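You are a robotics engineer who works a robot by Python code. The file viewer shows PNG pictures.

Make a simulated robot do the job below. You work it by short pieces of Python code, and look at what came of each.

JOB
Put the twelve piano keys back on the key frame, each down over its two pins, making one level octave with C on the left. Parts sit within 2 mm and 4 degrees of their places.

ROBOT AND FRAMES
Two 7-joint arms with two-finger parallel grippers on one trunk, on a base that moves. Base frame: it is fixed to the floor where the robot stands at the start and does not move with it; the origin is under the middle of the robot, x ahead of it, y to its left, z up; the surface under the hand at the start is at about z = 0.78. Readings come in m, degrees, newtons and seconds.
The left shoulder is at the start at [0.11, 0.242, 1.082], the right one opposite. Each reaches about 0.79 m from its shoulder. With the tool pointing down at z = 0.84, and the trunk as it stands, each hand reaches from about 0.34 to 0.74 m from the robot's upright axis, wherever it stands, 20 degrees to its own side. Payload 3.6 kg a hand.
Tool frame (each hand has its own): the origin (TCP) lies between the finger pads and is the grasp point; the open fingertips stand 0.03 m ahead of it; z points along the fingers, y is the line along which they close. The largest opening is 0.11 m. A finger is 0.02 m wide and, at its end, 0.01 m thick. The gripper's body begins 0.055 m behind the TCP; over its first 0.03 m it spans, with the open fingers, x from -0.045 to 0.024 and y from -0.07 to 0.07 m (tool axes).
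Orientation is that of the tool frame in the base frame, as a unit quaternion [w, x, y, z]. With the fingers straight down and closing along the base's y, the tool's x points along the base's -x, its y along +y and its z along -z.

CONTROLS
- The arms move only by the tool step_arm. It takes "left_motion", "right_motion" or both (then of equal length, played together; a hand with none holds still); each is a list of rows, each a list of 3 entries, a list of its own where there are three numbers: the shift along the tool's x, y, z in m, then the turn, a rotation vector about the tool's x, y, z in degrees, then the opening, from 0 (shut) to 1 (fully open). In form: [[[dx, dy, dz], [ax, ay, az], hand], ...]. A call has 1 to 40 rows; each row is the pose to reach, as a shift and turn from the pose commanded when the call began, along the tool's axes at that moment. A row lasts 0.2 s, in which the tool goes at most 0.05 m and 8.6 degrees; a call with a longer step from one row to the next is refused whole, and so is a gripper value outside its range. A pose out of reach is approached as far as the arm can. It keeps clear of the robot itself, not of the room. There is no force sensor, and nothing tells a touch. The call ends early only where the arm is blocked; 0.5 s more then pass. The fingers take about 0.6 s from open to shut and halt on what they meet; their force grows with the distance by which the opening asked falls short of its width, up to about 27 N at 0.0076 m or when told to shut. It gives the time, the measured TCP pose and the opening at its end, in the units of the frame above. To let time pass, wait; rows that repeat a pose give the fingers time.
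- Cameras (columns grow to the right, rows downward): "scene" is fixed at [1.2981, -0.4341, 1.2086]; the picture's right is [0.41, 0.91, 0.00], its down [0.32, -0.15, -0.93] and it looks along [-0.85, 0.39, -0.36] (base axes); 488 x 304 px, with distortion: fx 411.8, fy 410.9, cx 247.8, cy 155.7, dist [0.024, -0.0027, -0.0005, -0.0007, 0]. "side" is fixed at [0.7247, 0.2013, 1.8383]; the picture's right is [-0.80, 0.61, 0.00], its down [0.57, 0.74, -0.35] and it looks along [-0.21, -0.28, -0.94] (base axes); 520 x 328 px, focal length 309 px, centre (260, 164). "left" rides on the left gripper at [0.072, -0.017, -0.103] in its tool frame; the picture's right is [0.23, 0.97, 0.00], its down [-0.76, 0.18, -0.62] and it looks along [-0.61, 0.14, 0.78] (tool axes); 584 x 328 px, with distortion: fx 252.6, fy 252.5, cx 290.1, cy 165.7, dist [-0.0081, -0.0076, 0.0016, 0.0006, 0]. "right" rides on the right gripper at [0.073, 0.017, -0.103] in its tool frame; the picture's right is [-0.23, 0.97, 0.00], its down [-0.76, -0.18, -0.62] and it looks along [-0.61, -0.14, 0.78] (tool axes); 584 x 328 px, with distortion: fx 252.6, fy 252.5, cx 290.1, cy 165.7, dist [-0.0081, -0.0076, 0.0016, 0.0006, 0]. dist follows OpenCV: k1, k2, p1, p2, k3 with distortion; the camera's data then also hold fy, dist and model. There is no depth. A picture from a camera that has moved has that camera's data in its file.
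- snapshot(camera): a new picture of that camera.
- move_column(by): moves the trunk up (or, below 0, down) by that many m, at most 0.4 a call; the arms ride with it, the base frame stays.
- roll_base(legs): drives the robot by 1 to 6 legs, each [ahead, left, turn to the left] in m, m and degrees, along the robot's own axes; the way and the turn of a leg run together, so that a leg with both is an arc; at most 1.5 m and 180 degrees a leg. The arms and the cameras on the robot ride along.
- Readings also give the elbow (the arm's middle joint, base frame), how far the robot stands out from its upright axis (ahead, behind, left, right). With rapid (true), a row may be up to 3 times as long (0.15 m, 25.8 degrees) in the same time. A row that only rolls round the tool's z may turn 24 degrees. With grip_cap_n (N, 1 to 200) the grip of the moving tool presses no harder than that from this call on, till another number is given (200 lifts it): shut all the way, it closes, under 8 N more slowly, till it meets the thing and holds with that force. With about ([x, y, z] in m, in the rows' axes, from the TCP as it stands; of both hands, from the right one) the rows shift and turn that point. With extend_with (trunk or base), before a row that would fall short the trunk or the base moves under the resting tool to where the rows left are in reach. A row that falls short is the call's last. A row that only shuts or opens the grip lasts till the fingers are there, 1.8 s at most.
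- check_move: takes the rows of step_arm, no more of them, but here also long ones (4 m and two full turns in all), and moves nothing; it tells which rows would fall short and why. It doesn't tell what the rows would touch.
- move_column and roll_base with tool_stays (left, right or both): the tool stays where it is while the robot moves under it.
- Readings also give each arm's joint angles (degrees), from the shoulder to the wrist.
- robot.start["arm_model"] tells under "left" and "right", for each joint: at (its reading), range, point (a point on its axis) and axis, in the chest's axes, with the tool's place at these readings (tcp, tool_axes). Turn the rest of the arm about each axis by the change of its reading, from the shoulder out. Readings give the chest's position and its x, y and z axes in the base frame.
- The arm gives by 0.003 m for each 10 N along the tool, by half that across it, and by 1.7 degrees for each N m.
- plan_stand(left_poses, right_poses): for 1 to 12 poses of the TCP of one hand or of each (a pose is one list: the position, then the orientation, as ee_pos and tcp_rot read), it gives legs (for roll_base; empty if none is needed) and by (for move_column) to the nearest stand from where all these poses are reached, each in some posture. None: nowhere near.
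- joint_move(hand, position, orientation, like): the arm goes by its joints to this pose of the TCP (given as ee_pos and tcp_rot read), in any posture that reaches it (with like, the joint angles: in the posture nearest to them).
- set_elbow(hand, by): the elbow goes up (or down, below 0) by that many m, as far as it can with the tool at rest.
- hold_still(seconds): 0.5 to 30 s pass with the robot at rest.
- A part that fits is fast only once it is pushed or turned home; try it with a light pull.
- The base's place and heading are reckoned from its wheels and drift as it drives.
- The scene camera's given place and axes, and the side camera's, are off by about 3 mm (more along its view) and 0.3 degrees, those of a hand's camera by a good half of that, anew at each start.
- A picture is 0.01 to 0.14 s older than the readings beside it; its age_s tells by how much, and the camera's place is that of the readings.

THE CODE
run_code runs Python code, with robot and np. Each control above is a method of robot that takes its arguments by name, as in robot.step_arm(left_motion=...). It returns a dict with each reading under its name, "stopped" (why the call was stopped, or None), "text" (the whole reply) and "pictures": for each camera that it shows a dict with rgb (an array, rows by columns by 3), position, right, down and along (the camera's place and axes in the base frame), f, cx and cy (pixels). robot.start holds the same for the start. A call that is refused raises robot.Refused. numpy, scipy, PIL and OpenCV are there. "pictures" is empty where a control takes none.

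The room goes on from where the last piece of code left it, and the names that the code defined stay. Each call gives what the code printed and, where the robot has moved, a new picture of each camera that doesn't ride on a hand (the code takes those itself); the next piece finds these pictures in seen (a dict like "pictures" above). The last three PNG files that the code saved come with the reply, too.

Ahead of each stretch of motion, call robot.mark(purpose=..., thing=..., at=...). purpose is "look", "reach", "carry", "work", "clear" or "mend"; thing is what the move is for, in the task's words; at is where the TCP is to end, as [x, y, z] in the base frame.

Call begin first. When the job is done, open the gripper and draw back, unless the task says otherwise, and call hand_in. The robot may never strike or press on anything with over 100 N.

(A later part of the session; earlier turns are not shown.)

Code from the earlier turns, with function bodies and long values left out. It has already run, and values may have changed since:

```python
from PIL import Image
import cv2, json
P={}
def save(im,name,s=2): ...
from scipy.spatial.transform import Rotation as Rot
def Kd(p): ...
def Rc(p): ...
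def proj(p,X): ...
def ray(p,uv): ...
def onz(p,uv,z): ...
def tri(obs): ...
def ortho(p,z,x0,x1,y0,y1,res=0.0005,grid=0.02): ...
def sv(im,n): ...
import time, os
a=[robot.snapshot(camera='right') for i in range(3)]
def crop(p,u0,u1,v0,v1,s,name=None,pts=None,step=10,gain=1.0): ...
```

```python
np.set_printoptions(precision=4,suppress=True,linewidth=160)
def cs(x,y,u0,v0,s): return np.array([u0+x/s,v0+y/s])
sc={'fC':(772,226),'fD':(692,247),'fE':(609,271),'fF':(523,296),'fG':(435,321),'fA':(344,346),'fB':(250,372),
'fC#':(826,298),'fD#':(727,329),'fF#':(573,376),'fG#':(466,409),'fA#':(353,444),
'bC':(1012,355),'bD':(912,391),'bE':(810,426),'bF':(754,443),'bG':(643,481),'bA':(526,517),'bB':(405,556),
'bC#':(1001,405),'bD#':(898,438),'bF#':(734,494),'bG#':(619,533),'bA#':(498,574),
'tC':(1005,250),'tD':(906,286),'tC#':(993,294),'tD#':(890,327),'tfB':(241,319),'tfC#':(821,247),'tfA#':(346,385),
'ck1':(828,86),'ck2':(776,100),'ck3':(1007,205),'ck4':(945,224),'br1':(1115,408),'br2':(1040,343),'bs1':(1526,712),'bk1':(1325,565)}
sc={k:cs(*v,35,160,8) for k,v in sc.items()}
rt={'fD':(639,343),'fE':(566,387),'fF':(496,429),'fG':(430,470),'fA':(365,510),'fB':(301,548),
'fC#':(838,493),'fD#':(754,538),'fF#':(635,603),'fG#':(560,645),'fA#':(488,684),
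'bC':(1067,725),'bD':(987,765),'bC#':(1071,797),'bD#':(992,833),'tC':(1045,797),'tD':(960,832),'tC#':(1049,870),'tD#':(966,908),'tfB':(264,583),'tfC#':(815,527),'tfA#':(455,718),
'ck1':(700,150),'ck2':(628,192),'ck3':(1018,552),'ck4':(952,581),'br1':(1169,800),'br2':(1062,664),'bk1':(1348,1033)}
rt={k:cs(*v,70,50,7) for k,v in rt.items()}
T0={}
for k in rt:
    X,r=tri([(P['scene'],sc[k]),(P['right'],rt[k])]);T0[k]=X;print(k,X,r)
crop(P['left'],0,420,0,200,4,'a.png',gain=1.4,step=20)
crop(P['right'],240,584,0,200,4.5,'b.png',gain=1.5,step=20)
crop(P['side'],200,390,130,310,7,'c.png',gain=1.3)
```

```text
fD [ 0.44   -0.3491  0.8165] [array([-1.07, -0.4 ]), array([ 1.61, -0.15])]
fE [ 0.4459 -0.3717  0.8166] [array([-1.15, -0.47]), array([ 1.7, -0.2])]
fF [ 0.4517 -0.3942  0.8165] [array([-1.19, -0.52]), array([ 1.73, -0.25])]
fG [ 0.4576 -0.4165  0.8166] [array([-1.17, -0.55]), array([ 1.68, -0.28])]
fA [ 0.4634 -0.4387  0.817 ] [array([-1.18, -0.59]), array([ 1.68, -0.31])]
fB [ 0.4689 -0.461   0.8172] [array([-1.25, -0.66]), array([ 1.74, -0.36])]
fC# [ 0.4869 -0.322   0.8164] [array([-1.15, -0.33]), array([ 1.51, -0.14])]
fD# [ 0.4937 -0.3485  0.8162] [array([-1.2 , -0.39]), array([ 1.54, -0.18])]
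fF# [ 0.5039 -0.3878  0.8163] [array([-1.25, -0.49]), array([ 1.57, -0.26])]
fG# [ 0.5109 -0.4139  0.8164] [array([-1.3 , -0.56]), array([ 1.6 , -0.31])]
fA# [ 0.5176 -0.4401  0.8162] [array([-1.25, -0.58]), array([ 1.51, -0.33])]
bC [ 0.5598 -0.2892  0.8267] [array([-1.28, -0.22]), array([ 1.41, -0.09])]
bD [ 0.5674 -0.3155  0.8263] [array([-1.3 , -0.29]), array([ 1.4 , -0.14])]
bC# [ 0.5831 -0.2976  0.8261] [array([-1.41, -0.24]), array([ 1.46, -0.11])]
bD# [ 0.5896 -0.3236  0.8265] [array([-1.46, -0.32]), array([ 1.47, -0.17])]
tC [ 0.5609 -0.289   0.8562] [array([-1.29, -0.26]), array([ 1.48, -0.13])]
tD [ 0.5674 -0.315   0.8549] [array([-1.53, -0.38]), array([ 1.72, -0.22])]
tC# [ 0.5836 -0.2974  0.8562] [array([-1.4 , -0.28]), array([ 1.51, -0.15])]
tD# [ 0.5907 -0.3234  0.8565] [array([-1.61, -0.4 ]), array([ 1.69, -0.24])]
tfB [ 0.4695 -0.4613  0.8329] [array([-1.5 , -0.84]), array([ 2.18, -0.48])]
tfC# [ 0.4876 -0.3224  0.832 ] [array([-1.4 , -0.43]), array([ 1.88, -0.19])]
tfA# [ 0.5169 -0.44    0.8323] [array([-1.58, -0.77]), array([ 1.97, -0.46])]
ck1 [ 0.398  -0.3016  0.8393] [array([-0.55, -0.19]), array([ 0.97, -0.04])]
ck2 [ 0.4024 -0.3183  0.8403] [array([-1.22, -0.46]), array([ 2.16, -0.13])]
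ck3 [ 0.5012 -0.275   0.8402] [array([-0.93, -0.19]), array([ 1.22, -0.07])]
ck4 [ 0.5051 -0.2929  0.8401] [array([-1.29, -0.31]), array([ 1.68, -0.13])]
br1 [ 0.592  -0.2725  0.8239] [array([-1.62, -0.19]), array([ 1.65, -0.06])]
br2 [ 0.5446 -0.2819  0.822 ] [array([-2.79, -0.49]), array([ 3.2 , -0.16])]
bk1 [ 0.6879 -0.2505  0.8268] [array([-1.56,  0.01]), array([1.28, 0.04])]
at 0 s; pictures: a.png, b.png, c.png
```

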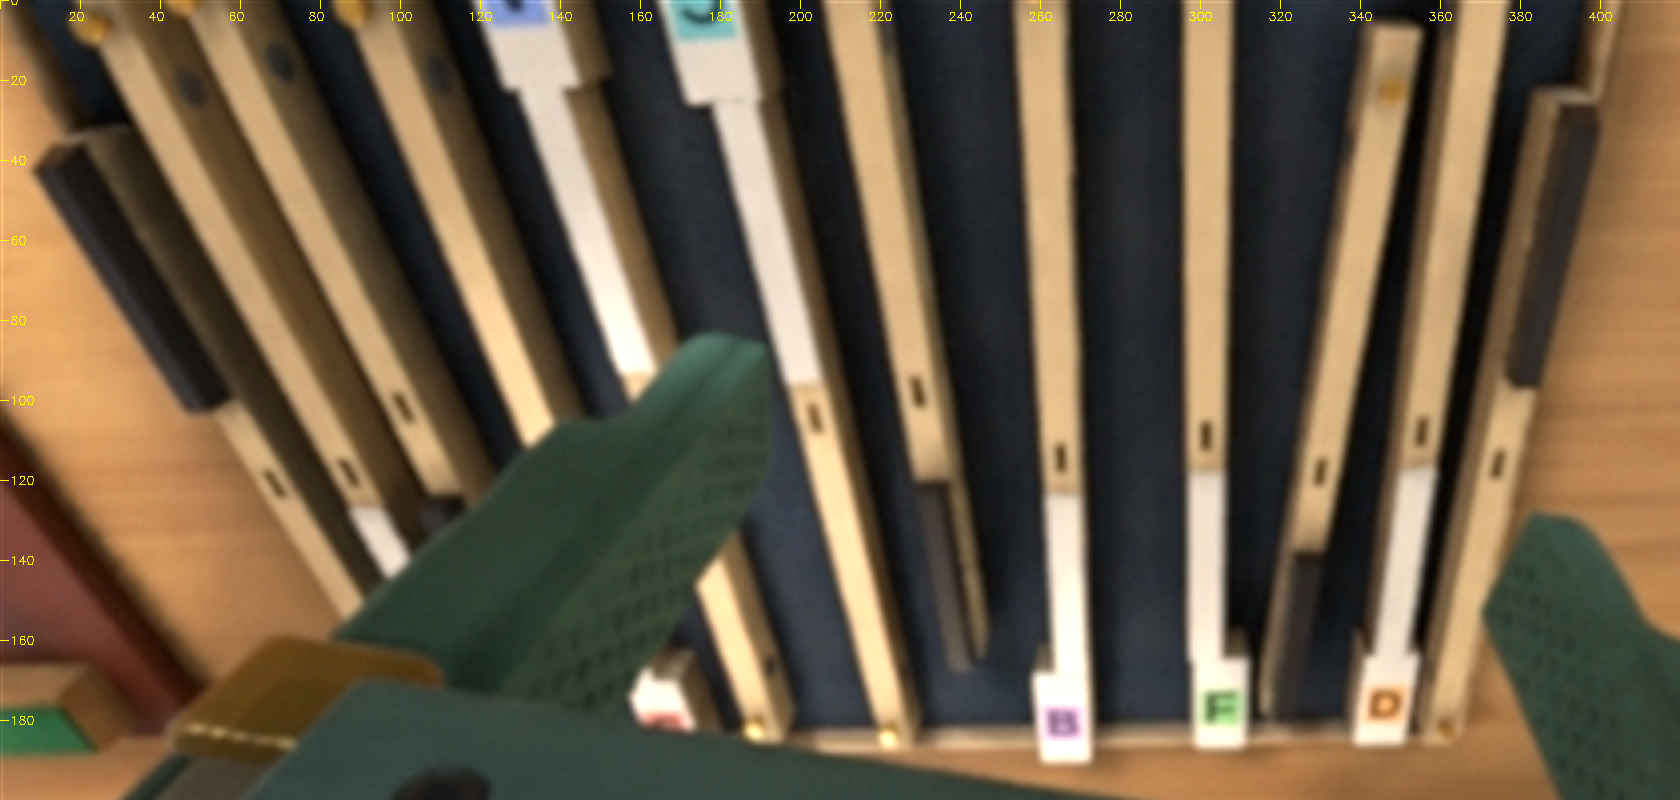

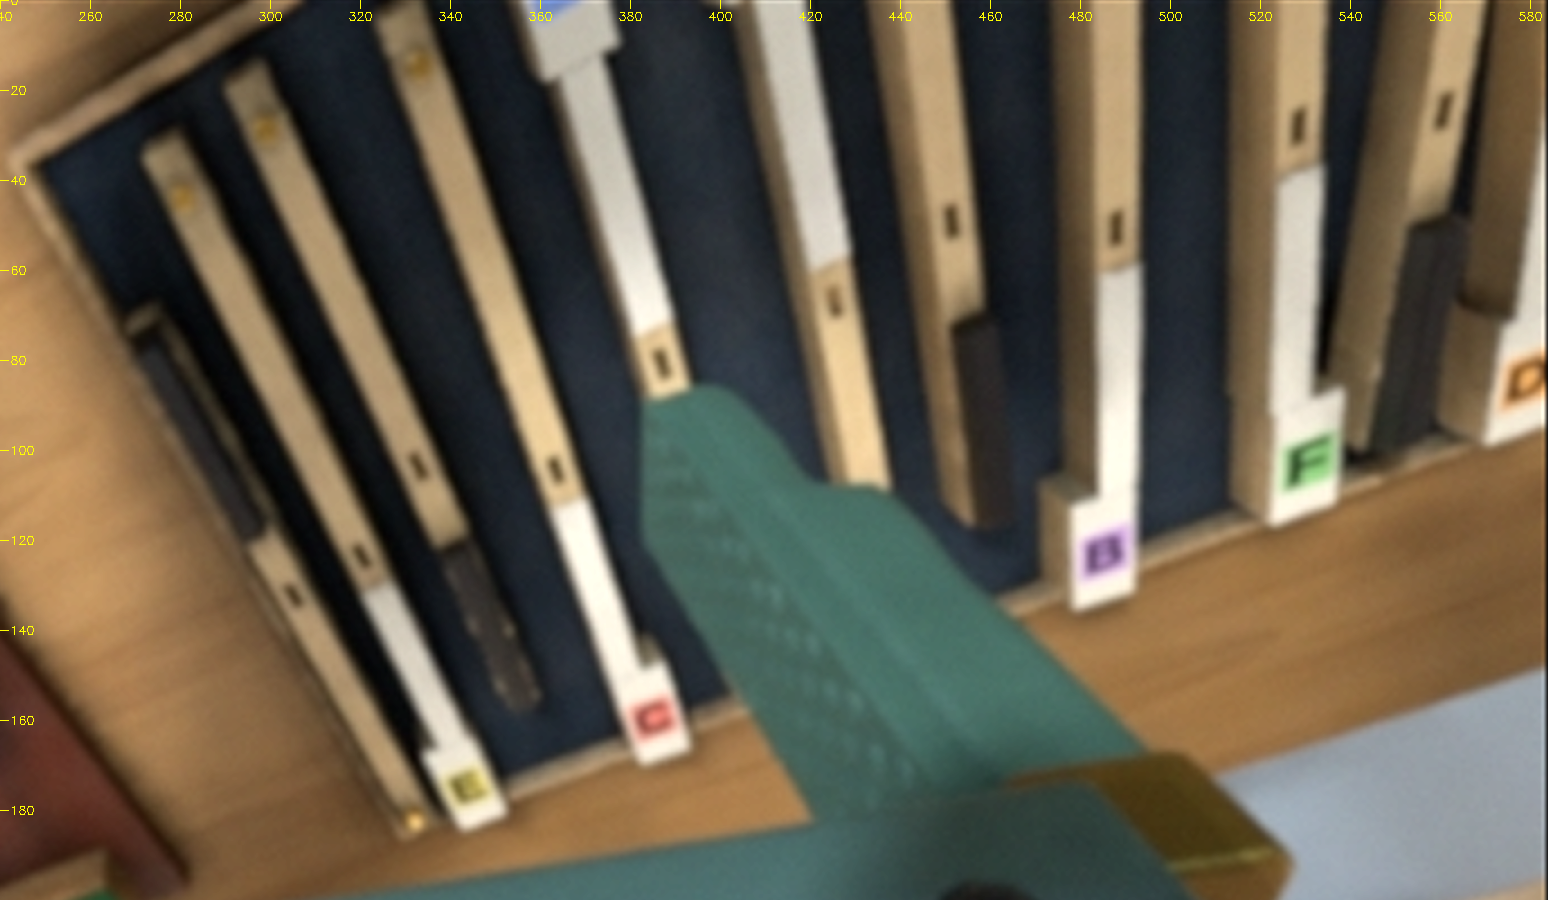

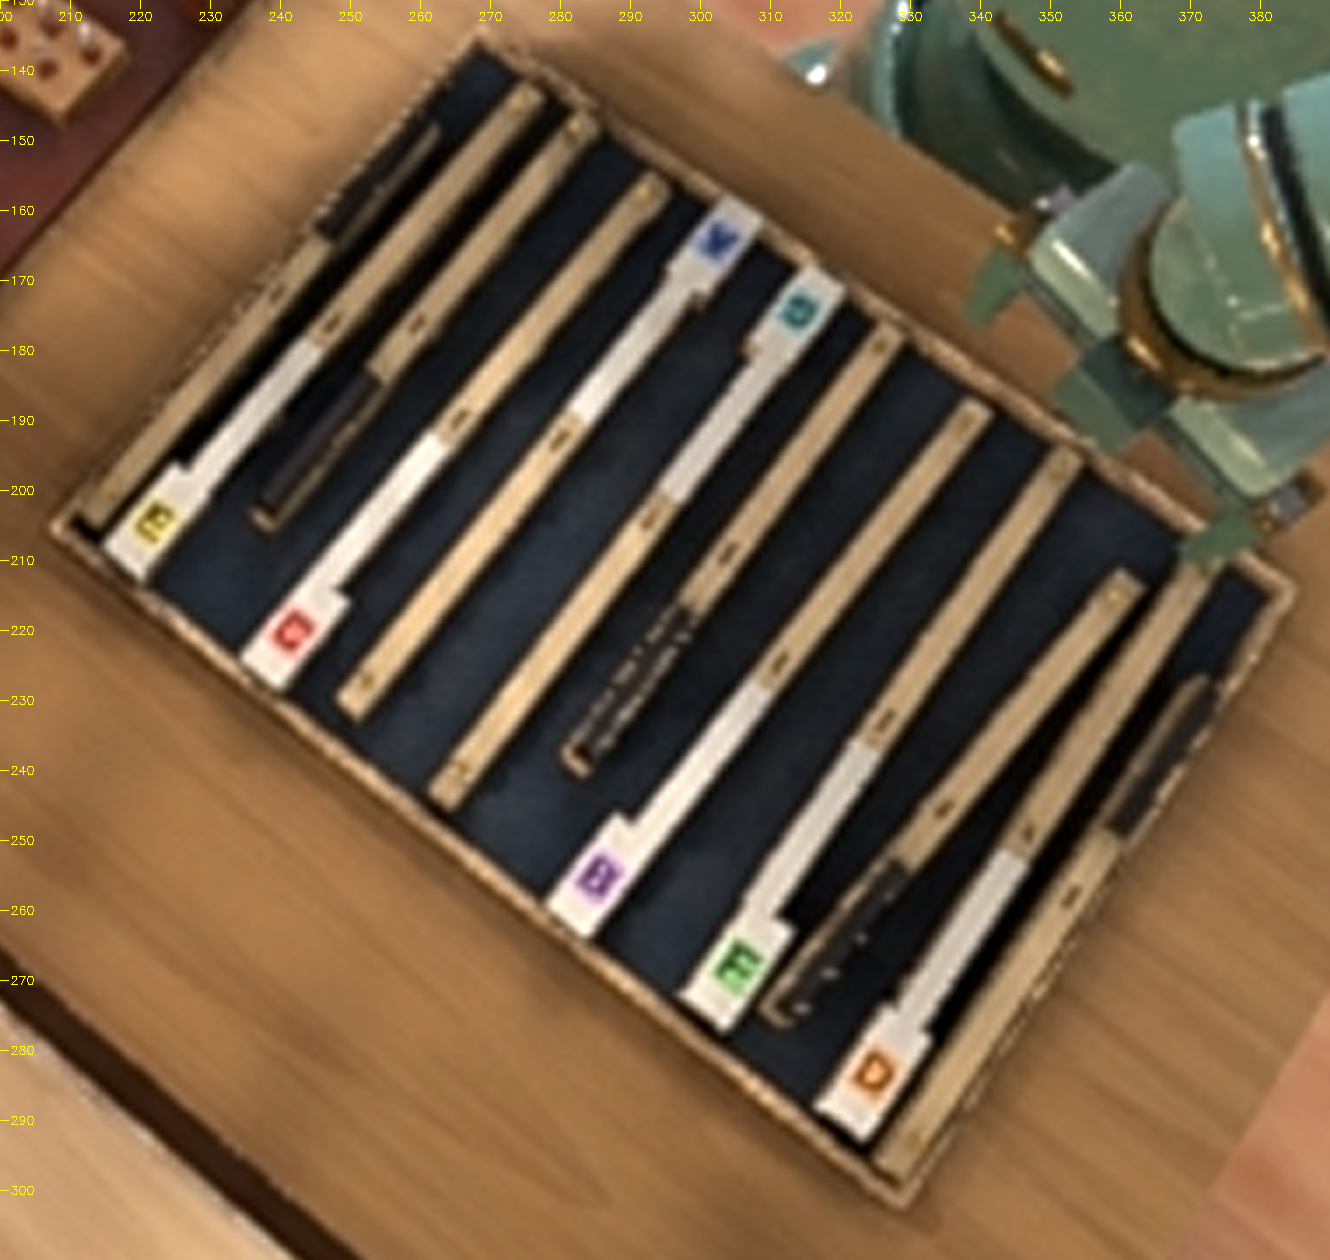

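```python
from scipy.optimize import least_squares
O={'scene':dict(sc),'right':dict(rt),'left':{},'side':{}}
def add(c,pre,d,u0,v0,s):
    for k,v in d.items(): O[c][pre+k]=cs(*v,u0,v0,s)
add('left','s_',dict(k1=(275,484),E=(347,472),k2=(403,407),G=(814,418),k3=(918,392),B=(1061,458),F=(1206,436),k4=(1320,471),D=(1421,432),k5=(1498,464)),0,0,4)
add('right','s_',dict(k1=(294,595),E=(362,556),k2=(419,465),C=(556,469),A=(661,364),G=(835,301),k3=(952,221),B=(1116,229),F=(1298,126),k4=(1444,110)),240,0,4.5)
add('side','s_',dict(k1=(278,293),E=(332,325),k2=(417,325),C=(459,421),A=(561,438),G=(651,517),k3=(727,554),B=(779,665),F=(885,720),k4=(944,808),D=(1028,834),k5=(1071,897)),200,130,7)
add('scene','s_',dict(k1=(382,505),E=(454,473),k2=(483,416),C=(638,405),A=(698,352),G=(826,317),B=(1027,275),F=(1110,237)),180,125,7)
add('side','l_',dict(E=(154,523),C=(293,633),A=(717,241),G=(797,311),B=(598,877),F=(738,966),D=(873,1073)),200,130,7)
add('right','l_',dict(E=(467,787),C=(654,718),B=(1105,553),F=(1310,461)),240,0,4.5)
add('left','l_',dict(B=(1062,722),F=(1221,707),D=(1385,704)),0,0,4)
add('scene','l_',dict(E=(728,627),C=(939,539),A=(461,237),G=(577,210),B=(1309,386),F=(1416,326),D=(1526,276)),180,125,7)
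add('scene','c_',dict(k1=(663,648),E=(193,311),k2=(260,290),C=(380,257),A=(1020,484),G=(1158,441),k3=(645,178),B=(758,150),F=(826,118),k4=(978,117),D=(954,83),k5=(1604,260)),180,125,7)
add('right','c_',dict(k1=(415,822),E=(181,196),k2=(266,128),C=(419,66)),240,0,4.5)
add('left','c_',dict(E=(92,28),A=(754,729),G=(889,738),k4=(1392,90),k5=(1444,729)),0,0,4)
add('side','c_',dict(k1=(105,495),E=(519,107),k2=(575,129),C=(646,190),A=(365,682),G=(458,771),k3=(880,347),B=(965,423),F=(1058,471),k4=(1115,597),k5=(912,1138)),200,130,7)
for c in O: O[c].pop('br2',None)
def adj(p,d):
    q=dict(p);R=Rc(p);R2=Rot.from_rotvec(d[3:6]).as_matrix().T@R
    q['position']=p['position']+d[:3]@R;q['right'],q['down'],q['along']=R2;return q
cams=list(O);names=sorted({k for c in O for k in O[c] if sum(k in O[d] for d in O)>1})
X0=np.array([tri([(P[c],O[c][k]) for c in cams if k in O[c]])[0] for k in names])
def res(x):
    X=x[32:].reshape(-1,3);r=[]
    for i,c in enumerate(cams):
        d=x[8*i:8*i+8];q=adj(P[c],d)
        idx=[j for j,k in enumerate(names) if k in O[c]]
        r.append(((proj(q,X[idx])-d[6:8]-np.array([O[c][names[j]] for j in idx]))/0.3).ravel())
        s=1 if c in('scene','side') else 0.55
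        r.append(d[:3]/(np.array([0.003,0.003,0.005])*s));r.append(d[3:6]/(np.radians(0.3)*s));r.append((d[6:8]-0.5)/0.3)
    return np.concatenate(r)
S=least_squares(res,np.r_[np.zeros(32),X0.ravel()],loss='soft_l1',x_scale='jac')
print(np.sqrt(np.mean(S.fun**2)))
PA={}
for i,c in enumerate(cams):
    d=S.x[8*i:8*i+8];print(c,d[:3]*1000,np.degrees(d[3:6]),d[6:]);PA[c]=adj(P[c],d);PA[c]['cx']-=d[6];PA[c]['cy']-=d[7]
XB=dict(zip(names,S.x[32:].reshape(-1,3)))
for k in names: print(k,XB[k])
```

```text
0.6030261345639492
scene [-0.0421  0.1014 -8.8974] [ 0.0574 -0.1654  0.0355] [0.4564 0.4834]
right [ 1.3346 -0.4019 -1.2855] [ 0.0866  0.0253 -0.035 ] [0.5563 0.4957]
left [-0.6298  0.0718  0.8794] [-0.0154  0.0318  0.0168] [0.4949 0.5705]
side [ 0.3778 -2.375   2.5959] [ 0.1322 -0.0949  0.3528] [0.4357 0.4653]
bC [ 0.5605 -0.2903  0.8254]
bC# [ 0.584  -0.2988  0.8248]
bD [ 0.5683 -0.3169  0.8249]
bD# [ 0.5907 -0.3251  0.8251]
bk1 [ 0.6891 -0.2509  0.8255]
br1 [ 0.5928 -0.2734  0.8225]
c_A [0.6427 0.0492 0.8156]
c_B [0.3361 0.1291 0.8149]
c_C [ 0.3836 -0.0603  0.8161]
c_E [ 0.4034 -0.1384  0.8147]
c_F [0.3167 0.1737 0.8162]
c_G [0.6342 0.1087 0.8154]
c_k1 [ 0.6882 -0.0999  0.8161]
c_k2 [ 0.3901 -0.1086  0.8136]
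c_k3 [0.3417 0.0742 0.8128]
c_k4 [0.338  0.2361 0.8148]
c_k5 [0.5732 0.3527 0.8147]
ck1 [ 0.3977 -0.3022  0.838 ]
ck2 [ 0.402  -0.3204  0.8389]
ck3 [ 0.5015 -0.2759  0.839 ]
ck4 [ 0.5055 -0.2943  0.8389]
fA [ 0.464  -0.4419  0.8152]
fA# [ 0.5188 -0.4431  0.8144]
fB [ 0.4697 -0.4645  0.8155]
fC# [ 0.4873 -0.3236  0.8149]
fD [ 0.4401 -0.3512  0.8148]
fD# [ 0.4943 -0.3505  0.8146]
fE [ 0.4461 -0.3741  0.8149]
fF [ 0.452  -0.3969  0.8148]
fF# [ 0.5047 -0.3903  0.8147]
fG [ 0.4581 -0.4194  0.8149]
fG# [ 0.5119 -0.4166  0.8147]
l_A [ 0.3686 -0.0186  0.8117]
l_B [0.6119 0.1847 0.8107]
l_C [0.6559 0.0101 0.8109]
l_D [0.5676 0.3227 0.8114]
l_E [ 0.6772 -0.0739  0.811 ]
l_F [0.5866 0.2525 0.8108]
l_G [0.3613 0.0343 0.8119]
s_A [0.4962 0.013  0.8087]
s_B [0.4828 0.1616 0.8077]
s_C [ 0.5285 -0.0255  0.8089]
s_D [0.4427 0.2902 0.8058]
s_E [ 0.5487 -0.1027  0.8088]
s_F [0.4616 0.2126 0.8076]
s_G [0.4867 0.071  0.8086]
s_k1 [ 0.5604 -0.1322  0.8087]
s_k2 [ 0.5151 -0.0759  0.809 ]
s_k3 [0.4683 0.107  0.8081]
s_k4 [0.4656 0.2582 0.8081]
s_k5 [0.4471 0.3222 0.8089]
tC [ 0.5616 -0.2901  0.8551]
tC# [ 0.5846 -0.2985  0.8551]
tD [ 0.5683 -0.3164  0.8537]
tD# [ 0.5919 -0.3249  0.8554]
tfA# [ 0.5181 -0.4432  0.8308]
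tfB [ 0.4702 -0.465   0.8313]
tfC# [ 0.4879 -0.3242  0.8306]
at 0 s; pictures: none, as the robot has not moved
```

```python
AM=robot.start['arm_model']
CH0=(np.array(robot.start['chest position']),np.array(robot.start['chest axes']).T)
def fk(hand,q,full=False):
    m=AM[hand];R=np.eye(3);t=np.zeros(3);pts=[]
    for i in range(7):
        a=np.array(m['axis'][i]);a=a/np.linalg.norm(a);p=np.array(m['point'][i])
        pts.append(R@p+t)
        Ri=Rot.from_rotvec(a*np.radians(q[i]-m['at'][i])).as_matrix()
        t=R@(p-Ri@p)+t;R=R@Ri
    P_=R@np.array(m['tcp'])+t;Rt=R@np.array(m['tool_axes']).T
    return (P_,Rt,np.array(pts)) if full else (P_,Rt)
def Rz(d): return Rot.from_euler('z',d,degrees=True).as_matrix()
RD=np.diag([-1.,1,-1])
def Rtool(yaw): return Rz(yaw)@RD
def quat(R):
    x,y,z,w=Rot.from_matrix(R).as_quat();return [w,x,y,z]
def q2R(q): return Rot.from_quat([q[1],q[2],q[3],q[0]]).as_matrix()
def chest(bx,by,h,dz=0): return Rz(h)@(CH0[0]-[0.0031,0.0017,0])+[bx,by,dz],Rz(h)@CH0[1]
def ik(hand,pos,R,ch,q0,elz=None,lim=False):
    c,Rch=ch;rg=np.array(AM[hand]['range'])
    def f(q):
        p,Rt,pts=fk(hand,q,True);r=list((Rch@p+c-pos)*1000)+list(np.degrees(Rot.from_matrix((Rch@Rt).T@R).as_rotvec())*3)
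        r+=list((q-q0)*0.002)
        if elz is not None: r.append(((Rch@pts[3]+c)[2]-elz)*20)
        return np.array(r)
    s=least_squares(f,np.array(q0,float))
    p,Rt,pts=fk(hand,s.x,True)
    return s.x,np.linalg.norm(s.fun[:6]),Rch@pts[3]+c
KEY={}
for k in ['k1','E','k2','C','A','G','k3','B','F','k4','D','k5']:
    s=XB['s_'+k];d=(XB['c_'+k]-s) if 'c_'+k in XB and k!='D' else s-XB['l_'+k]
    KEY[k]=dict(s=s[:2].copy(),h=np.degrees(np.arctan2(d[1],d[0]))%360)
def dirv(h): return np.array([np.cos(np.radians(h)),np.sin(np.radians(h)),0])
q0=np.array(AM['right']['at'])
for (bx,by,h) in [(0,0,15),(0,0,25),(-0.015,0.06,15),(-0.01,0.04,25)]:
  print('stand',bx,by,h)
  for elz in [1.15,1.25]:
    ch=chest(bx,by,h)
    for k in ['k1','E','C','A','B','k4','D','k5','pC','pB']:
        if k[0]=='p':
            s=np.array([0.5605,-0.2903,0.88]) if k=='pC' else np.array([0.598,-0.435,0.88]);hh=14.6
        else: s=np.r_[KEY[k]['s'],0.83];hh=KEY[k]['h']
        g=s-dirv(hh)*(0.05 if k[0]=='k' else 0.03)
        qq=q0.copy()
        if hh<90: qq[6]+=150
        q,e,el=ik('right',g,Rtool(hh-180),ch,qq,elz)
        print(elz,k,np.round(q),round(e,1),np.round(el,2))
```

```text
stand 0 0 15
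1.15 k1 [ 129.   53. -133.  119. -108.   74.   40.] 0.0 [ 0.42 -0.38  1.15]
1.15 E [ 124.   40. -129.  100.  -98.   73. -147.] 0.0 [ 0.45 -0.32  1.15]
1.15 C [ 122.   29. -126.   98.  -97.   73. -138.] 0.0 [ 0.47 -0.26  1.15]
1.15 A [ 121.   27. -121.  114. -106.   74.   62.] 0.0 [ 0.47 -0.25  1.15]
1.15 B [ 120.   -5. -127.   74.  -80.   71. -132.] 0.0 [ 0.44 -0.08  1.15]
1.15 k4 [ 117.  -37. -170.   32.  -25.   79. -158.] 0.1 [0.35 0.04 1.11]
1.15 D [ 116.  -43. -170.   30.  -25.   81. -158.] 0.1 [0.33 0.06 1.1 ]
1.15 k5 [ 128.  -45. -154.   48.  -28.   69.   37.] 0.0 [0.3  0.07 1.14]
1.15 pC [ 161.   74. -158.  114. -108.   87.    5.] 0.0 [ 0.32 -0.47  1.15]
1.15 pB [ 177.   75. -180.   90. -100.   86.  -25.] 0.0 [ 0.29 -0.49  1.15]
1.25 k1 [ 148.   30. -164.  119.  -77.   41.   41.] 0.0 [ 0.42 -0.29  1.25]
1.25 E [ 142.   12. -168.  100.  -41.   38. -164.] 0.0 [ 0.43 -0.2   1.25]
1.25 C [ 141.    1. -164.   97.  -34.   38. -158.] 0.0 [ 0.42 -0.14  1.25]
1.25 A [ 142.    8. -148.  114.  -71.   40.   61.] 0.0 [ 0.43 -0.17  1.25]
1.25 B [ 137.  -28. -163.   74.  -15.   52. -158.] 0.0 [0.36 0.   1.2 ]
1.25 k4 [ 117.  -38. -172.   33.  -23.   79. -158.] 0.2 [0.35 0.04 1.11]
1.25 D [ 117.  -43. -171.   31.  -24.   80. -158.] 0.3 [0.33 0.06 1.1 ]
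1.25 k5 [ 130.  -48. -160.   48.  -20.   69.   34.] 0.1 [0.29 0.07 1.14]
1.25 pC [ 169.   50. -183.  114.  -78.   57.    7.] 0.0 [ 0.33 -0.41  1.25]
1.25 pB [ 166.   47. -202.   90.  -49.   55.  -35.] 0.0 [ 0.34 -0.4   1.25]
stand 0 0 25
1.15 k1 [ 147.   68. -153.  127. -112.   75.   41.] 0.0 [ 0.42 -0.39  1.15]
1.15 E [ 132.   57. -138.  110. -104.   74. -144.] 0.0 [ 0.46 -0.33  1.15]
1.15 C [ 126.   46. -130.  109. -103.   74. -133.] 0.0 [ 0.49 -0.27  1.15]
1.15 A [ 125.   42. -126.  125. -111.   75.   68.] 0.0 [ 0.5  -0.25  1.15]
1.15 B [ 120.   13. -124.   89.  -92.   72. -121.] 0.0 [ 0.49 -0.09  1.15]
1.15 k4 [ 121.  -11. -138.   61.  -64.   70. -133.] 0.0 [0.43 0.02 1.15]
1.15 D [ 122.  -18. -138.   59.  -61.   70. -133.] 0.0 [0.41 0.05 1.15]
1.15 k5 [ 122.  -18. -127.   68.  -74.   71.   63.] 0.0 [0.4  0.05 1.15]
1.15 pC [  50.  107.  -48.  119. -109.   87.    2.] 0.0 [ 0.31 -0.46  1.15]
1.15 pB [  56.  109.  -60.   93. -101.   86.  -29.] 0.0 [ 0.29 -0.47  1.15]
1.25 k1 [ 158.   43. -178.  127.  -88.   42.   48.] 0.0 [ 0.43 -0.3   1.25]
1.25 E [ 149.   31. -172.  110.  -64.   40. -148.] 0.0 [ 0.46 -0.23  1.25]
1.25 C [ 144.   21. -164.  109.  -62.   39. -138.] 0.0 [ 0.46 -0.17  1.25]
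1.25 A [ 144.   22. -153.  125.  -86.   41.   74.] 0.0 [ 0.46 -0.17  1.25]
1.25 B [ 141.  -17. -164.   89.  -16.   42. -152.] 0.0 [0.39 0.02 1.24]
1.25 k4 [ 130.  -27. -167.   61.  -17.   61. -151.] 0.1 [0.37 0.07 1.18]
1.25 D [ 131.  -32. -165.   59.  -17.   62. -151.] 0.1 [0.35 0.08 1.17]
1.25 k5 [ 138.  -37. -158.   68.  -16.   56.   40.] 0.0 [0.31 0.09 1.19]
1.25 pC [ 15. 125. -32. 119. -83.  58.   5.] 0.0 [ 0.33 -0.41  1.25]
1.25 pB [  8. 127. -46.  93. -55.  55. -36.] 0.0 [ 0.35 -0.4   1.25]
stand -0.015 0.06 15
1.15 k1 [ 136.   61. -141.  116. -107.   74.   28.] 0.0 [ 0.37 -0.36  1.15]
1.15 E [ 127.   47. -133.   99.  -98.   73. -156.] 0.0 [ 0.42 -0.3   1.15]
1.15 C [ 124.   38. -128.  100.  -99.   73. -145.] 0.0 [ 0.44 -0.25  1.15]
1.15 A [ 123.   38. -125.  119. -108.   74.   56.] 0.0 [ 0.44 -0.25  1.15]
1.15 B [ 120.    7. -124.   84.  -89.   72. -130.] 0.0 [ 0.45 -0.08  1.15]
1.15 k4 [ 122.  -18. -141.   57.  -56.   69. -143.] 0.0 [0.39 0.04 1.15]
1.15 D [ 123.  -23. -138.   58.  -59.   69. -141.] 0.0 [0.38 0.06 1.15]
1.15 k5 [ 122.  -21. -125.   70.  -76.   71.   59.] 0.0 [0.38 0.05 1.15]
1.15 pC [ 174.   75. -173.  106. -105.   87.   -7.] 0.0 [ 0.28 -0.42  1.15]
1.15 pB [ 168.   74. -177.   75.  -93.   85.  -38.] 0.0 [ 0.29 -0.42  1.15]
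1.25 k1 [ 151.   35. -172.  116.  -74.   40.   29.] 0.0 [ 0.39 -0.27  1.25]
1.25 E [ 144.   18. -174.   99.  -39.   38. -174.] 0.0 [ 0.42 -0.17  1.25]
1.25 C [ 142.   10. -167.  100.  -41.   38. -161.] 0.0 [ 0.42 -0.13  1.25]
1.25 A [ 143.   18. -153.  119.  -77.   41.   57.] 0.0 [ 0.42 -0.16  1.25]
1.25 B [ 140.  -21. -164.   84.  -15.   45. -161.] 0.0 [0.36 0.03 1.23]
1.25 k4 [ 129.  -31. -166.   57.  -18.   63. -158.] 0.1 [0.35 0.08 1.17]
1.25 D [ 131.  -36. -163.   58.  -18.   62. -157.] 0.1 [0.33 0.1  1.17]
1.25 k5 [ 141.  -40. -154.   70.  -15.   54.   34.] 0.0 [0.29 0.11 1.2 ]
1.25 pC [ 172.   50. -192.  106.  -71.   56.   -8.] 0.0 [ 0.31 -0.36  1.25]
1.25 pB [ 153.   41. -213.   75.  -19.   58.  -63.] 0.0 [ 0.37 -0.31  1.23]
stand -0.01 0.04 25
1.15 k1 [ 161.   72. -168.  125. -111.   75.   32.] 0.0 [ 0.39 -0.37  1.15]
1.15 E [ 137.   62. -144.  109. -103.   74. -150.] 0.0 [ 0.44 -0.31  1.15]
1.15 C [ 129.   52. -134.  110. -104.   74. -138.] 0.0 [ 0.47 -0.26  1.15]
1.15 A [ 128.   50. -131.  128. -113.   75.   63.] 0.0 [ 0.47 -0.25  1.15]
1.15 B [ 121.   20. -124.   95.  -96.   73. -121.] 0.0 [ 0.49 -0.09  1.15]
1.15 k4 [ 120.   -0. -130.   71.  -78.   71. -127.] 0.0 [0.46 0.01 1.15]
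1.15 D [ 121.   -6. -128.   71.  -78.   71. -126.] 0.0 [0.44 0.04 1.15]
1.15 k5 [ 120.   -8. -122.   80.  -86.   72.   69.] 0.0 [0.43 0.05 1.15]
1.15 pC [  56.  108.  -55.  113. -108.   87.   -6.] 0.0 [ 0.28 -0.43  1.15]
1.15 pB [ 51. 108. -58.  83. -98.  86. -37.] 0.0 [ 0.29 -0.42  1.15]
1.25 k1 [ 164.   46. -186.  125.  -86.   41.   38.] 0.0 [ 0.41 -0.29  1.25]
1.25 E [ 151.   34. -178.  109.  -62.   39. -156.] 0.0 [ 0.44 -0.21  1.25]
1.25 C [ 147.   27. -168.  110.  -64.   40. -142.] 0.0 [ 0.45 -0.16  1.25]
1.25 A [ 147.   29. -158.  128.  -89.   42.   70.] 0.0 [ 0.45 -0.17  1.25]
1.25 B [ 142.   -8. -163.   95.  -27.   39. -146.] 0.0 [0.4  0.02 1.25]
1.25 k4 [ 134.  -22. -167.   71.  -15.   54. -152.] 0.0 [0.37 0.09 1.2 ]
1.25 D [ 136.  -28. -163.   71.  -15.   54. -151.] 0.0 [0.35 0.11 1.2 ]
1.25 k5 [ 142.  -33. -156.   80.  -14.   48.   40.] 0.0 [0.31 0.12 1.22]
1.25 pC [ 17. 125. -38. 113. -78.  57.  -5.] 0.0 [ 0.32 -0.37  1.25]
1.25 pB [ -4. 129. -48.  83. -35.  55. -54.] 0.0 [ 0.37 -0.34  1.25]
at 0 s; pictures: none, as the robot has not moved
```

```python
st=robot.start
p0=np.array(st['right_ee_pos']);R0=q2R(st['right_tcp_rot'])
def grip_pose(k,z=0.83):
    if k[0]=='p':
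        s=np.array([0.5605,-0.2903,z+0.04]) if k=='pC' else np.array([0.598,-0.435,z+0.04]);hh=14.6
    else: s=np.r_[KEY[k]['s'],z];hh=KEY[k]['h']
    return s-dirv(hh)*(0.05 if k[0]=='k' else 0.03),hh-180
poses=[]
for k in ['k1','E','C','A','G','B','F','k4','D','k5','pC','pB']:
    g,y=grip_pose(k);poses.append(list(g)+quat(Rtool(y)))
r=robot.plan_stand(right_poses=poses);print(r)
def test(bx,by,h,seq):
    rows=[]
    for k,z in seq:
        g,y=grip_pose(k,z);g=Rz(-h)@(g-[bx,by,0]);y=y-h
        rows.append([list(R0.T@(g-p0)),[0,0,-y],0.2])
    return robot.check_move(right_motion=rows)
r=test(-0.01,0.04,22,[('D',0.9),('D',0.83),('D',0.92),('pC',0.88),('pB',0.88),('pB',0.83),('pB',0.9),('k5',0.92),('k5',0.83)]);print(r)
```

```text
{'stopped': None, 'text': 'legs: [[0.0, 0.075, 0.0], [0.0, 0.0, 30.0]]\nby: 0.0', 'legs': [[0.0, 0.075, 0.0], [0.0, 0.0, 30.0]], 'by': 0.0, 'pictures': {}}
{'stopped': None, 'text': 'every row is in reach', 'every row is in reach': '', 'pictures': {}}
at 0 s; pictures: scene, side
```

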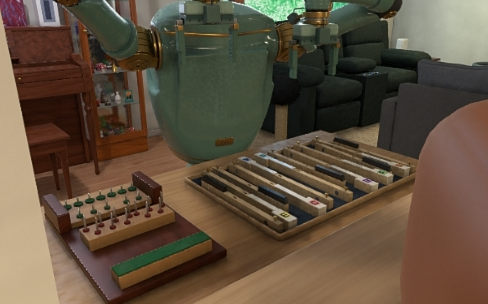

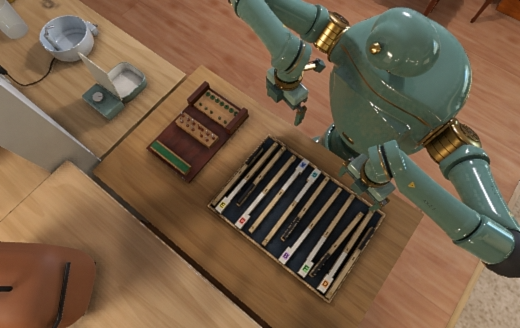

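```python
def test(bx,by,h,seq):
    rows=[];prev=None
    for k,z in seq:
        g,y=grip_pose(k,z);g=Rz(-h)@(g-[bx,by,0]);y=y-h
        if prev is not None and abs(y-prev[1])>100:
            rows.append([list(R0.T@((g+prev[0])/2-p0)),[0,0,-(y+prev[1])/2],0.2])
        if prev is None and abs(y)>100:
            rows.append([list(R0.T@((g+p0)/2-p0)),[0,0,-y/2],0.2])
        rows.append([list(R0.T@(g-p0)),[0,0,-y],0.2]);prev=(g,y)
    return robot.check_move(right_motion=rows)['text']
for stand in [(-0.01,0.04,22),(-0.015,0.06,22),(-0.015,0.06,26),(-0.02,0.075,15)]:
    print(stand)
    for k in KEY:
        t=test(*stand,[(k,0.9),(k,0.825),(k,0.92),('pB',0.88),('pB',0.82),('pC',0.82),('pC',0.88),(k,0.9)])
        if 'every' not in t: print(k,t)
```

```text
(-0.01, 0.04, 22)
(-0.015, 0.06, 22)
(-0.015, 0.06, 26)
(-0.02, 0.075, 15)
at 0 s; pictures: scene, side
```

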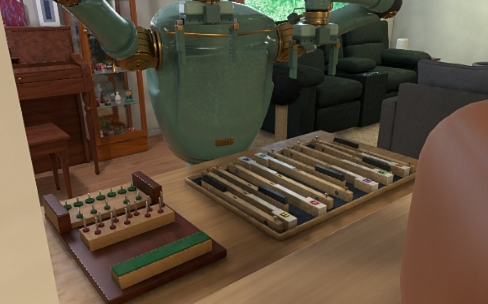

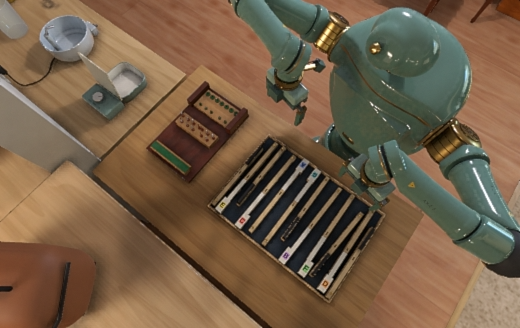

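```python
print(tri([(PA['scene'],np.array([223.9,141.5])),(PA['side'],np.array([347.9,137.9]))]))
crop(P['side'],170,470,30,250,5,'a.png',gain=1.3,step=20)
print(onz(PA['side'],[[201.5,64.5],[422,209],[300,130]],0.78))
print(onz(PA['side'],[[316,140]],0.1))
crop(P['scene'],120,360,0,200,5,'b.png',gain=1.3,step=20)
print(onz(PA['scene'],[[150,176],[320,130]],0.78))
```

```text
(array([ 0.1593, -0.0001,  0.793 ]), [array([0.15, 0.06]), array([-0.02, -0.13])])
[[ 0.4019 -0.6218  0.78  ]
 [ 0.1376  0.3525  0.78  ]
 [ 0.2741 -0.1379  0.78  ]]
[[-0.0482 -0.2415  0.1   ]]
[[ 0.3028 -0.2631  0.78  ]
 [ 0.1469  0.3665  0.78  ]]
at 0 s; pictures: a.png, b.png
```

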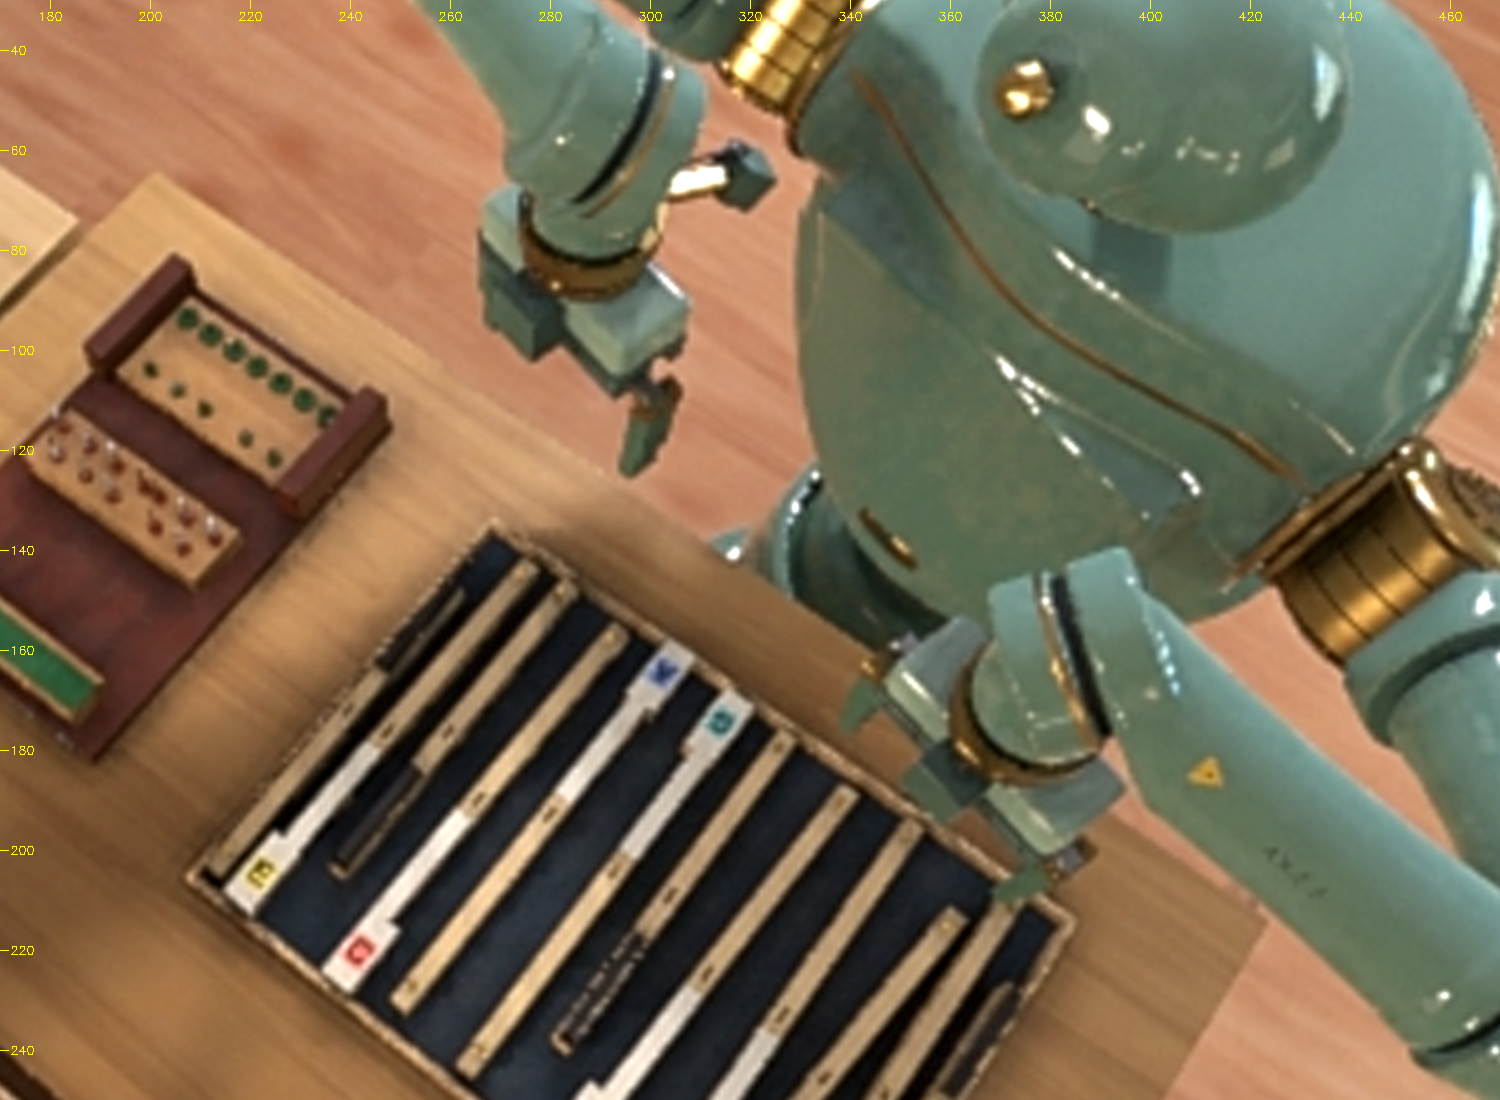

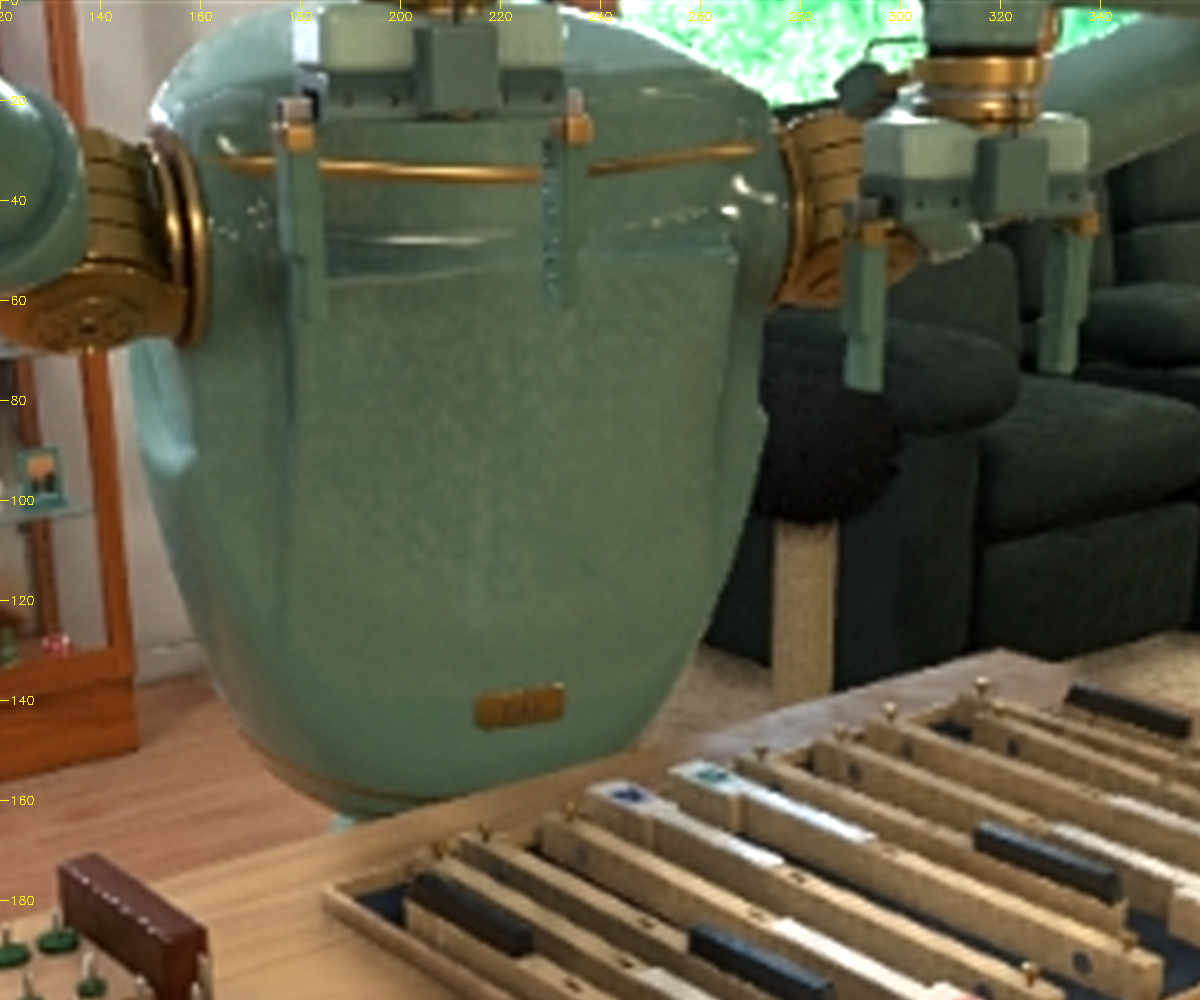

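```python
g,y=grip_pose('C')
robot.mark(purpose='reach',thing='C key',at=[float(v) for v in g])
r=robot.roll_base(legs=[[0.0,0.06,22]])
print(r['text'])
LAST=r
def snap(c='right',n=1):
    ps=[robot.snapshot(camera=c)['pictures'][c] for i in range(n)]
    p=dict(ps[-1])
    if n>1: p['rgb']=np.clip(np.mean([q['rgb'].astype(float) for q in ps],0)+0.5,0,255).astype(np.uint8)
    return p
PIC={}
PIC['r1']=snap();p=PIC['r1'];print({k:v for k,v in p.items() if k!='rgb'})
crop(p,0,584,0,328,2.5,'a.png',pts=proj(p,np.array([XB[k] for k in XB])),step=40,gain=1.3);
```

```text
time_s: 2.0
left_ee_pos: [0.2782, 0.3531, 1.0491]
left_tcp_rot: [-0.001, -0.18, 0.984, 0.0]
left_width: 0.11
left_joint angles: [136.8, 47.8, -91.6, 128.5, 159.0, -115.1, 119.7]
left_elbow: [0.1153, 0.5907, 1.2038]
right_ee_pos: [0.4003, 0.0793, 1.1045]
right_tcp_rot: [-0.001, -0.181, 0.984, -0.001]
right_width: 0.11
right_joint angles: [141.6, 36.1, -90.1, 115.0, -93.8, 119.1, -139.3]
right_elbow: [0.436, -0.2021, 1.2419]
trunk travel left (down, up): [-0.2, 0.563]
robot x, y, heading: [-0.0112, 0.0572, 20.7]
stands out: [0.451, 0.294, 0.515, 0.462]
chest position: [0.0742, 0.09, 1.087]
chest axes: [[0.9048, 0.3433, -0.2519], [-0.3547, 0.935, 0.0002], [0.2356, 0.0892, 0.9678]]
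{'position': array([0.3277, 0.0694, 1.206 ]), 'right': array([-0.1341,  0.991 ,  0.0004]), 'down': array([0.7743, 0.1046, 0.6241]), 'along': array([ 0.6184,  0.084 , -0.7813]), 'f': 252.6, 'cx': 290.1, 'cy': 165.7, 'fy': 252.5, 'dist': array([-0.0081, -0.0076,  0.0016,  0.0006,  0.    ]), 'model': 'radial', 'age_s': 0.034}
at 2 s; pictures: scene, side, a.png
```

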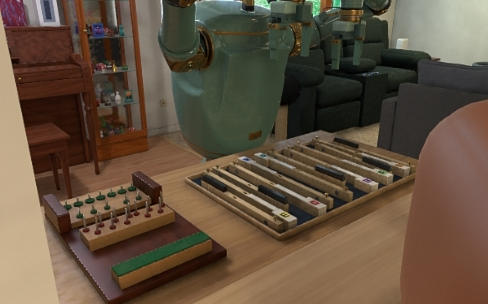

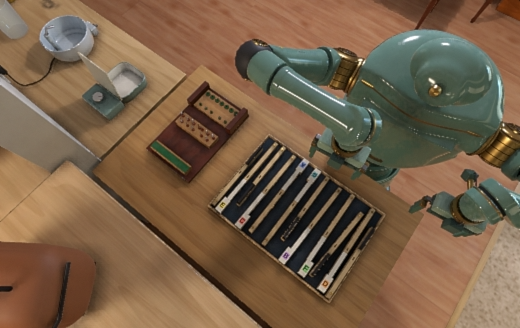

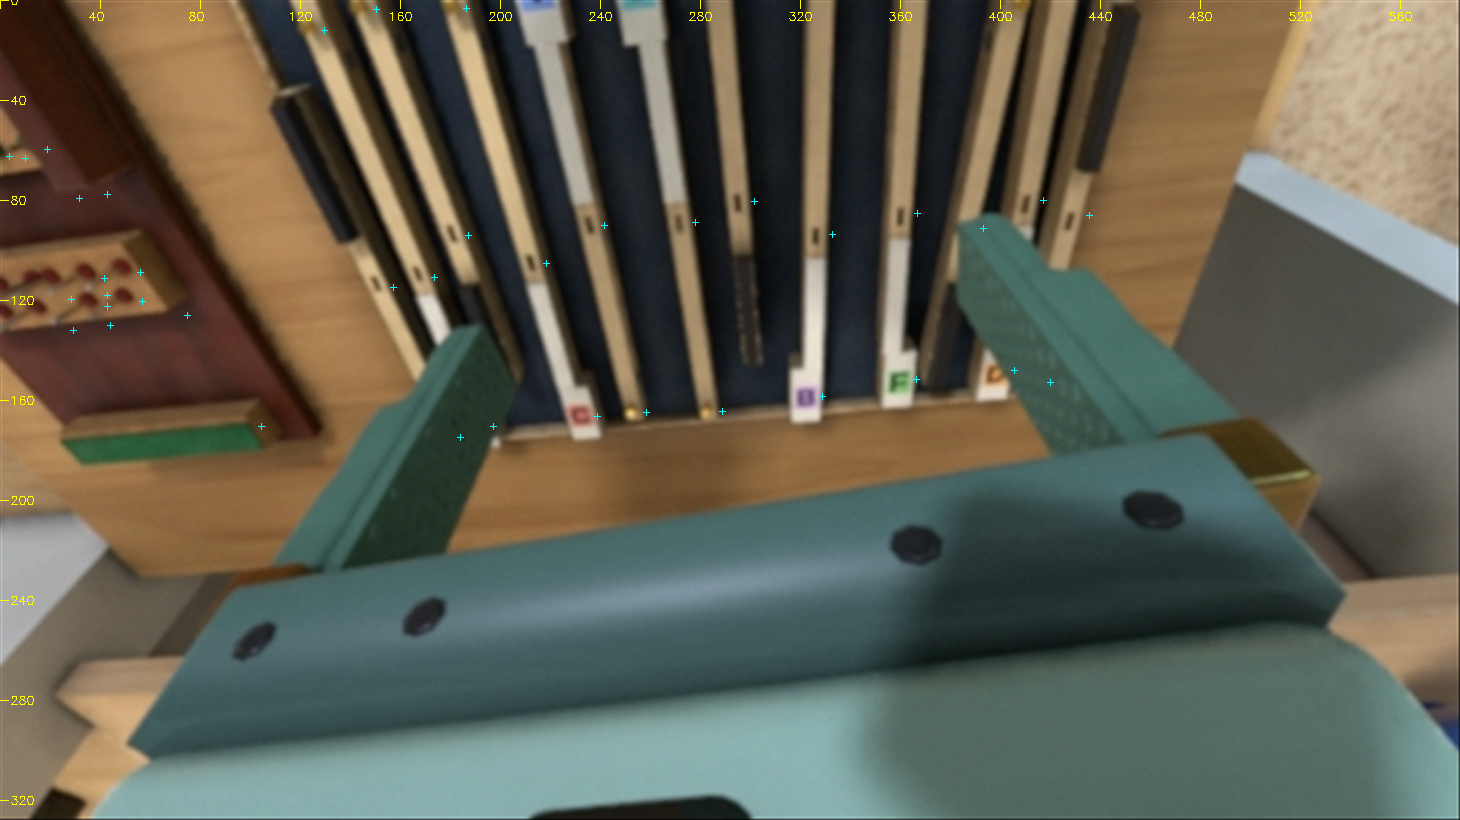

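```python
o1={'s_k1':(376,284),'s_E':(418,273),'s_k2':(451,233),'s_C':(530,263),'s_A':(589,224),'s_G':(679,223),'s_k3':(738,203),'s_B':(816,235),'s_F':(901,217),'s_D':(1026,203),'s_k5':(1069,220),'l_C':(581,415),'l_B':(806,398),'l_F':(899,382),'bC':(122,266),'bD':(85,270),'bC#':(123,296),'bD#':(87,299),'c_A':(631,413),'c_G':(706,413)}
o1={k:np.array(v)/2.5 for k,v in o1.items()}
dR=S.x[8:16].copy()
def cal0(p):
    q=adj(p,dR);q['cx']-=0.5;q['cy']-=0.5;return q
q=cal0(PIC['r1'])
def Tw(x,X): return np.asarray(X)@Rz(x[2]).T+[x[0],x[1],x[3]]
f=lambda x:(proj(q,Tw(x,[XB[k] for k in o1]))-np.array(list(o1.values()))).ravel()
s=least_squares(f,np.zeros(4));print(s.x,np.round(s.fun.reshape(-1,2),1).T)
W=s.x.copy()
XW={k:Tw(W,v) for k,v in XB.items()}
def movecam(p):
    q=dict(p);q['position']=Tw(W,p['position'])
    for k in('right','down','along'):q[k]=Rz(W[2])@p[k]
    return q
PW={c:movecam(PA[c]) for c in PA}
for k in KEY:
    KEY[k]['s']=XW['s_'+k][:2].copy();KEY[k]['h']+=W[2];print(k,KEY[k])
print(XW['bC'],XW['fD'],XW['fB'])
```

```text
[-0.0003 -0.0021 -0.7179  0.0007] [[ 0.2 -0.2  0.3  0.1 -0.2 -0.1 -0.1  0.  -0.2 -0.3  0.6  0.   0.1  0.3 -0.5  0.1  0.   0.2 -0.3  0.2]
 [-0.1  0.4  0.1 -0.4  0.1 -0.1 -0.1  0.4 -0.3  0.7  0.2  0.  -0.3 -0.1 -0.1  0.5 -0.3  0.2 -0.6 -0.5]]
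k1 {'s': array([ 0.5584, -0.1413]), 'h': np.float64(13.441110431784157)}
E {'s': array([ 0.547 , -0.1117]), 'h': np.float64(193.07871497235962)}
k2 {'s': array([ 0.5138, -0.0844]), 'h': np.float64(193.9145432339974)}
C {'s': array([ 0.5279, -0.0342]), 'h': np.float64(192.77938052979954)}
A {'s': array([0.4961, 0.0047]), 'h': np.float64(13.17746364326089)}
G {'s': array([0.4873, 0.0629]), 'h': np.float64(13.612084057018674)}
k3 {'s': array([0.4693, 0.0991]), 'h': np.float64(193.81631692431267)}
B {'s': array([0.4845, 0.1535]), 'h': np.float64(191.76603880152626)}
F {'s': array([0.4639, 0.2047]), 'h': np.float64(194.31635827641253)}
k4 {'s': array([0.4685, 0.2503]), 'h': np.float64(189.08101739786454)}
D {'s': array([0.446 , 0.2826]), 'h': np.float64(193.8755376830074)}
k5 {'s': array([0.4508, 0.3145]), 'h': np.float64(12.860199958000695)}
[ 0.5565 -0.2994  0.826 ] [ 0.4354 -0.3588  0.8155] [ 0.4635 -0.4724  0.8161]
at 2 s; pictures: none, as the robot has not moved
```

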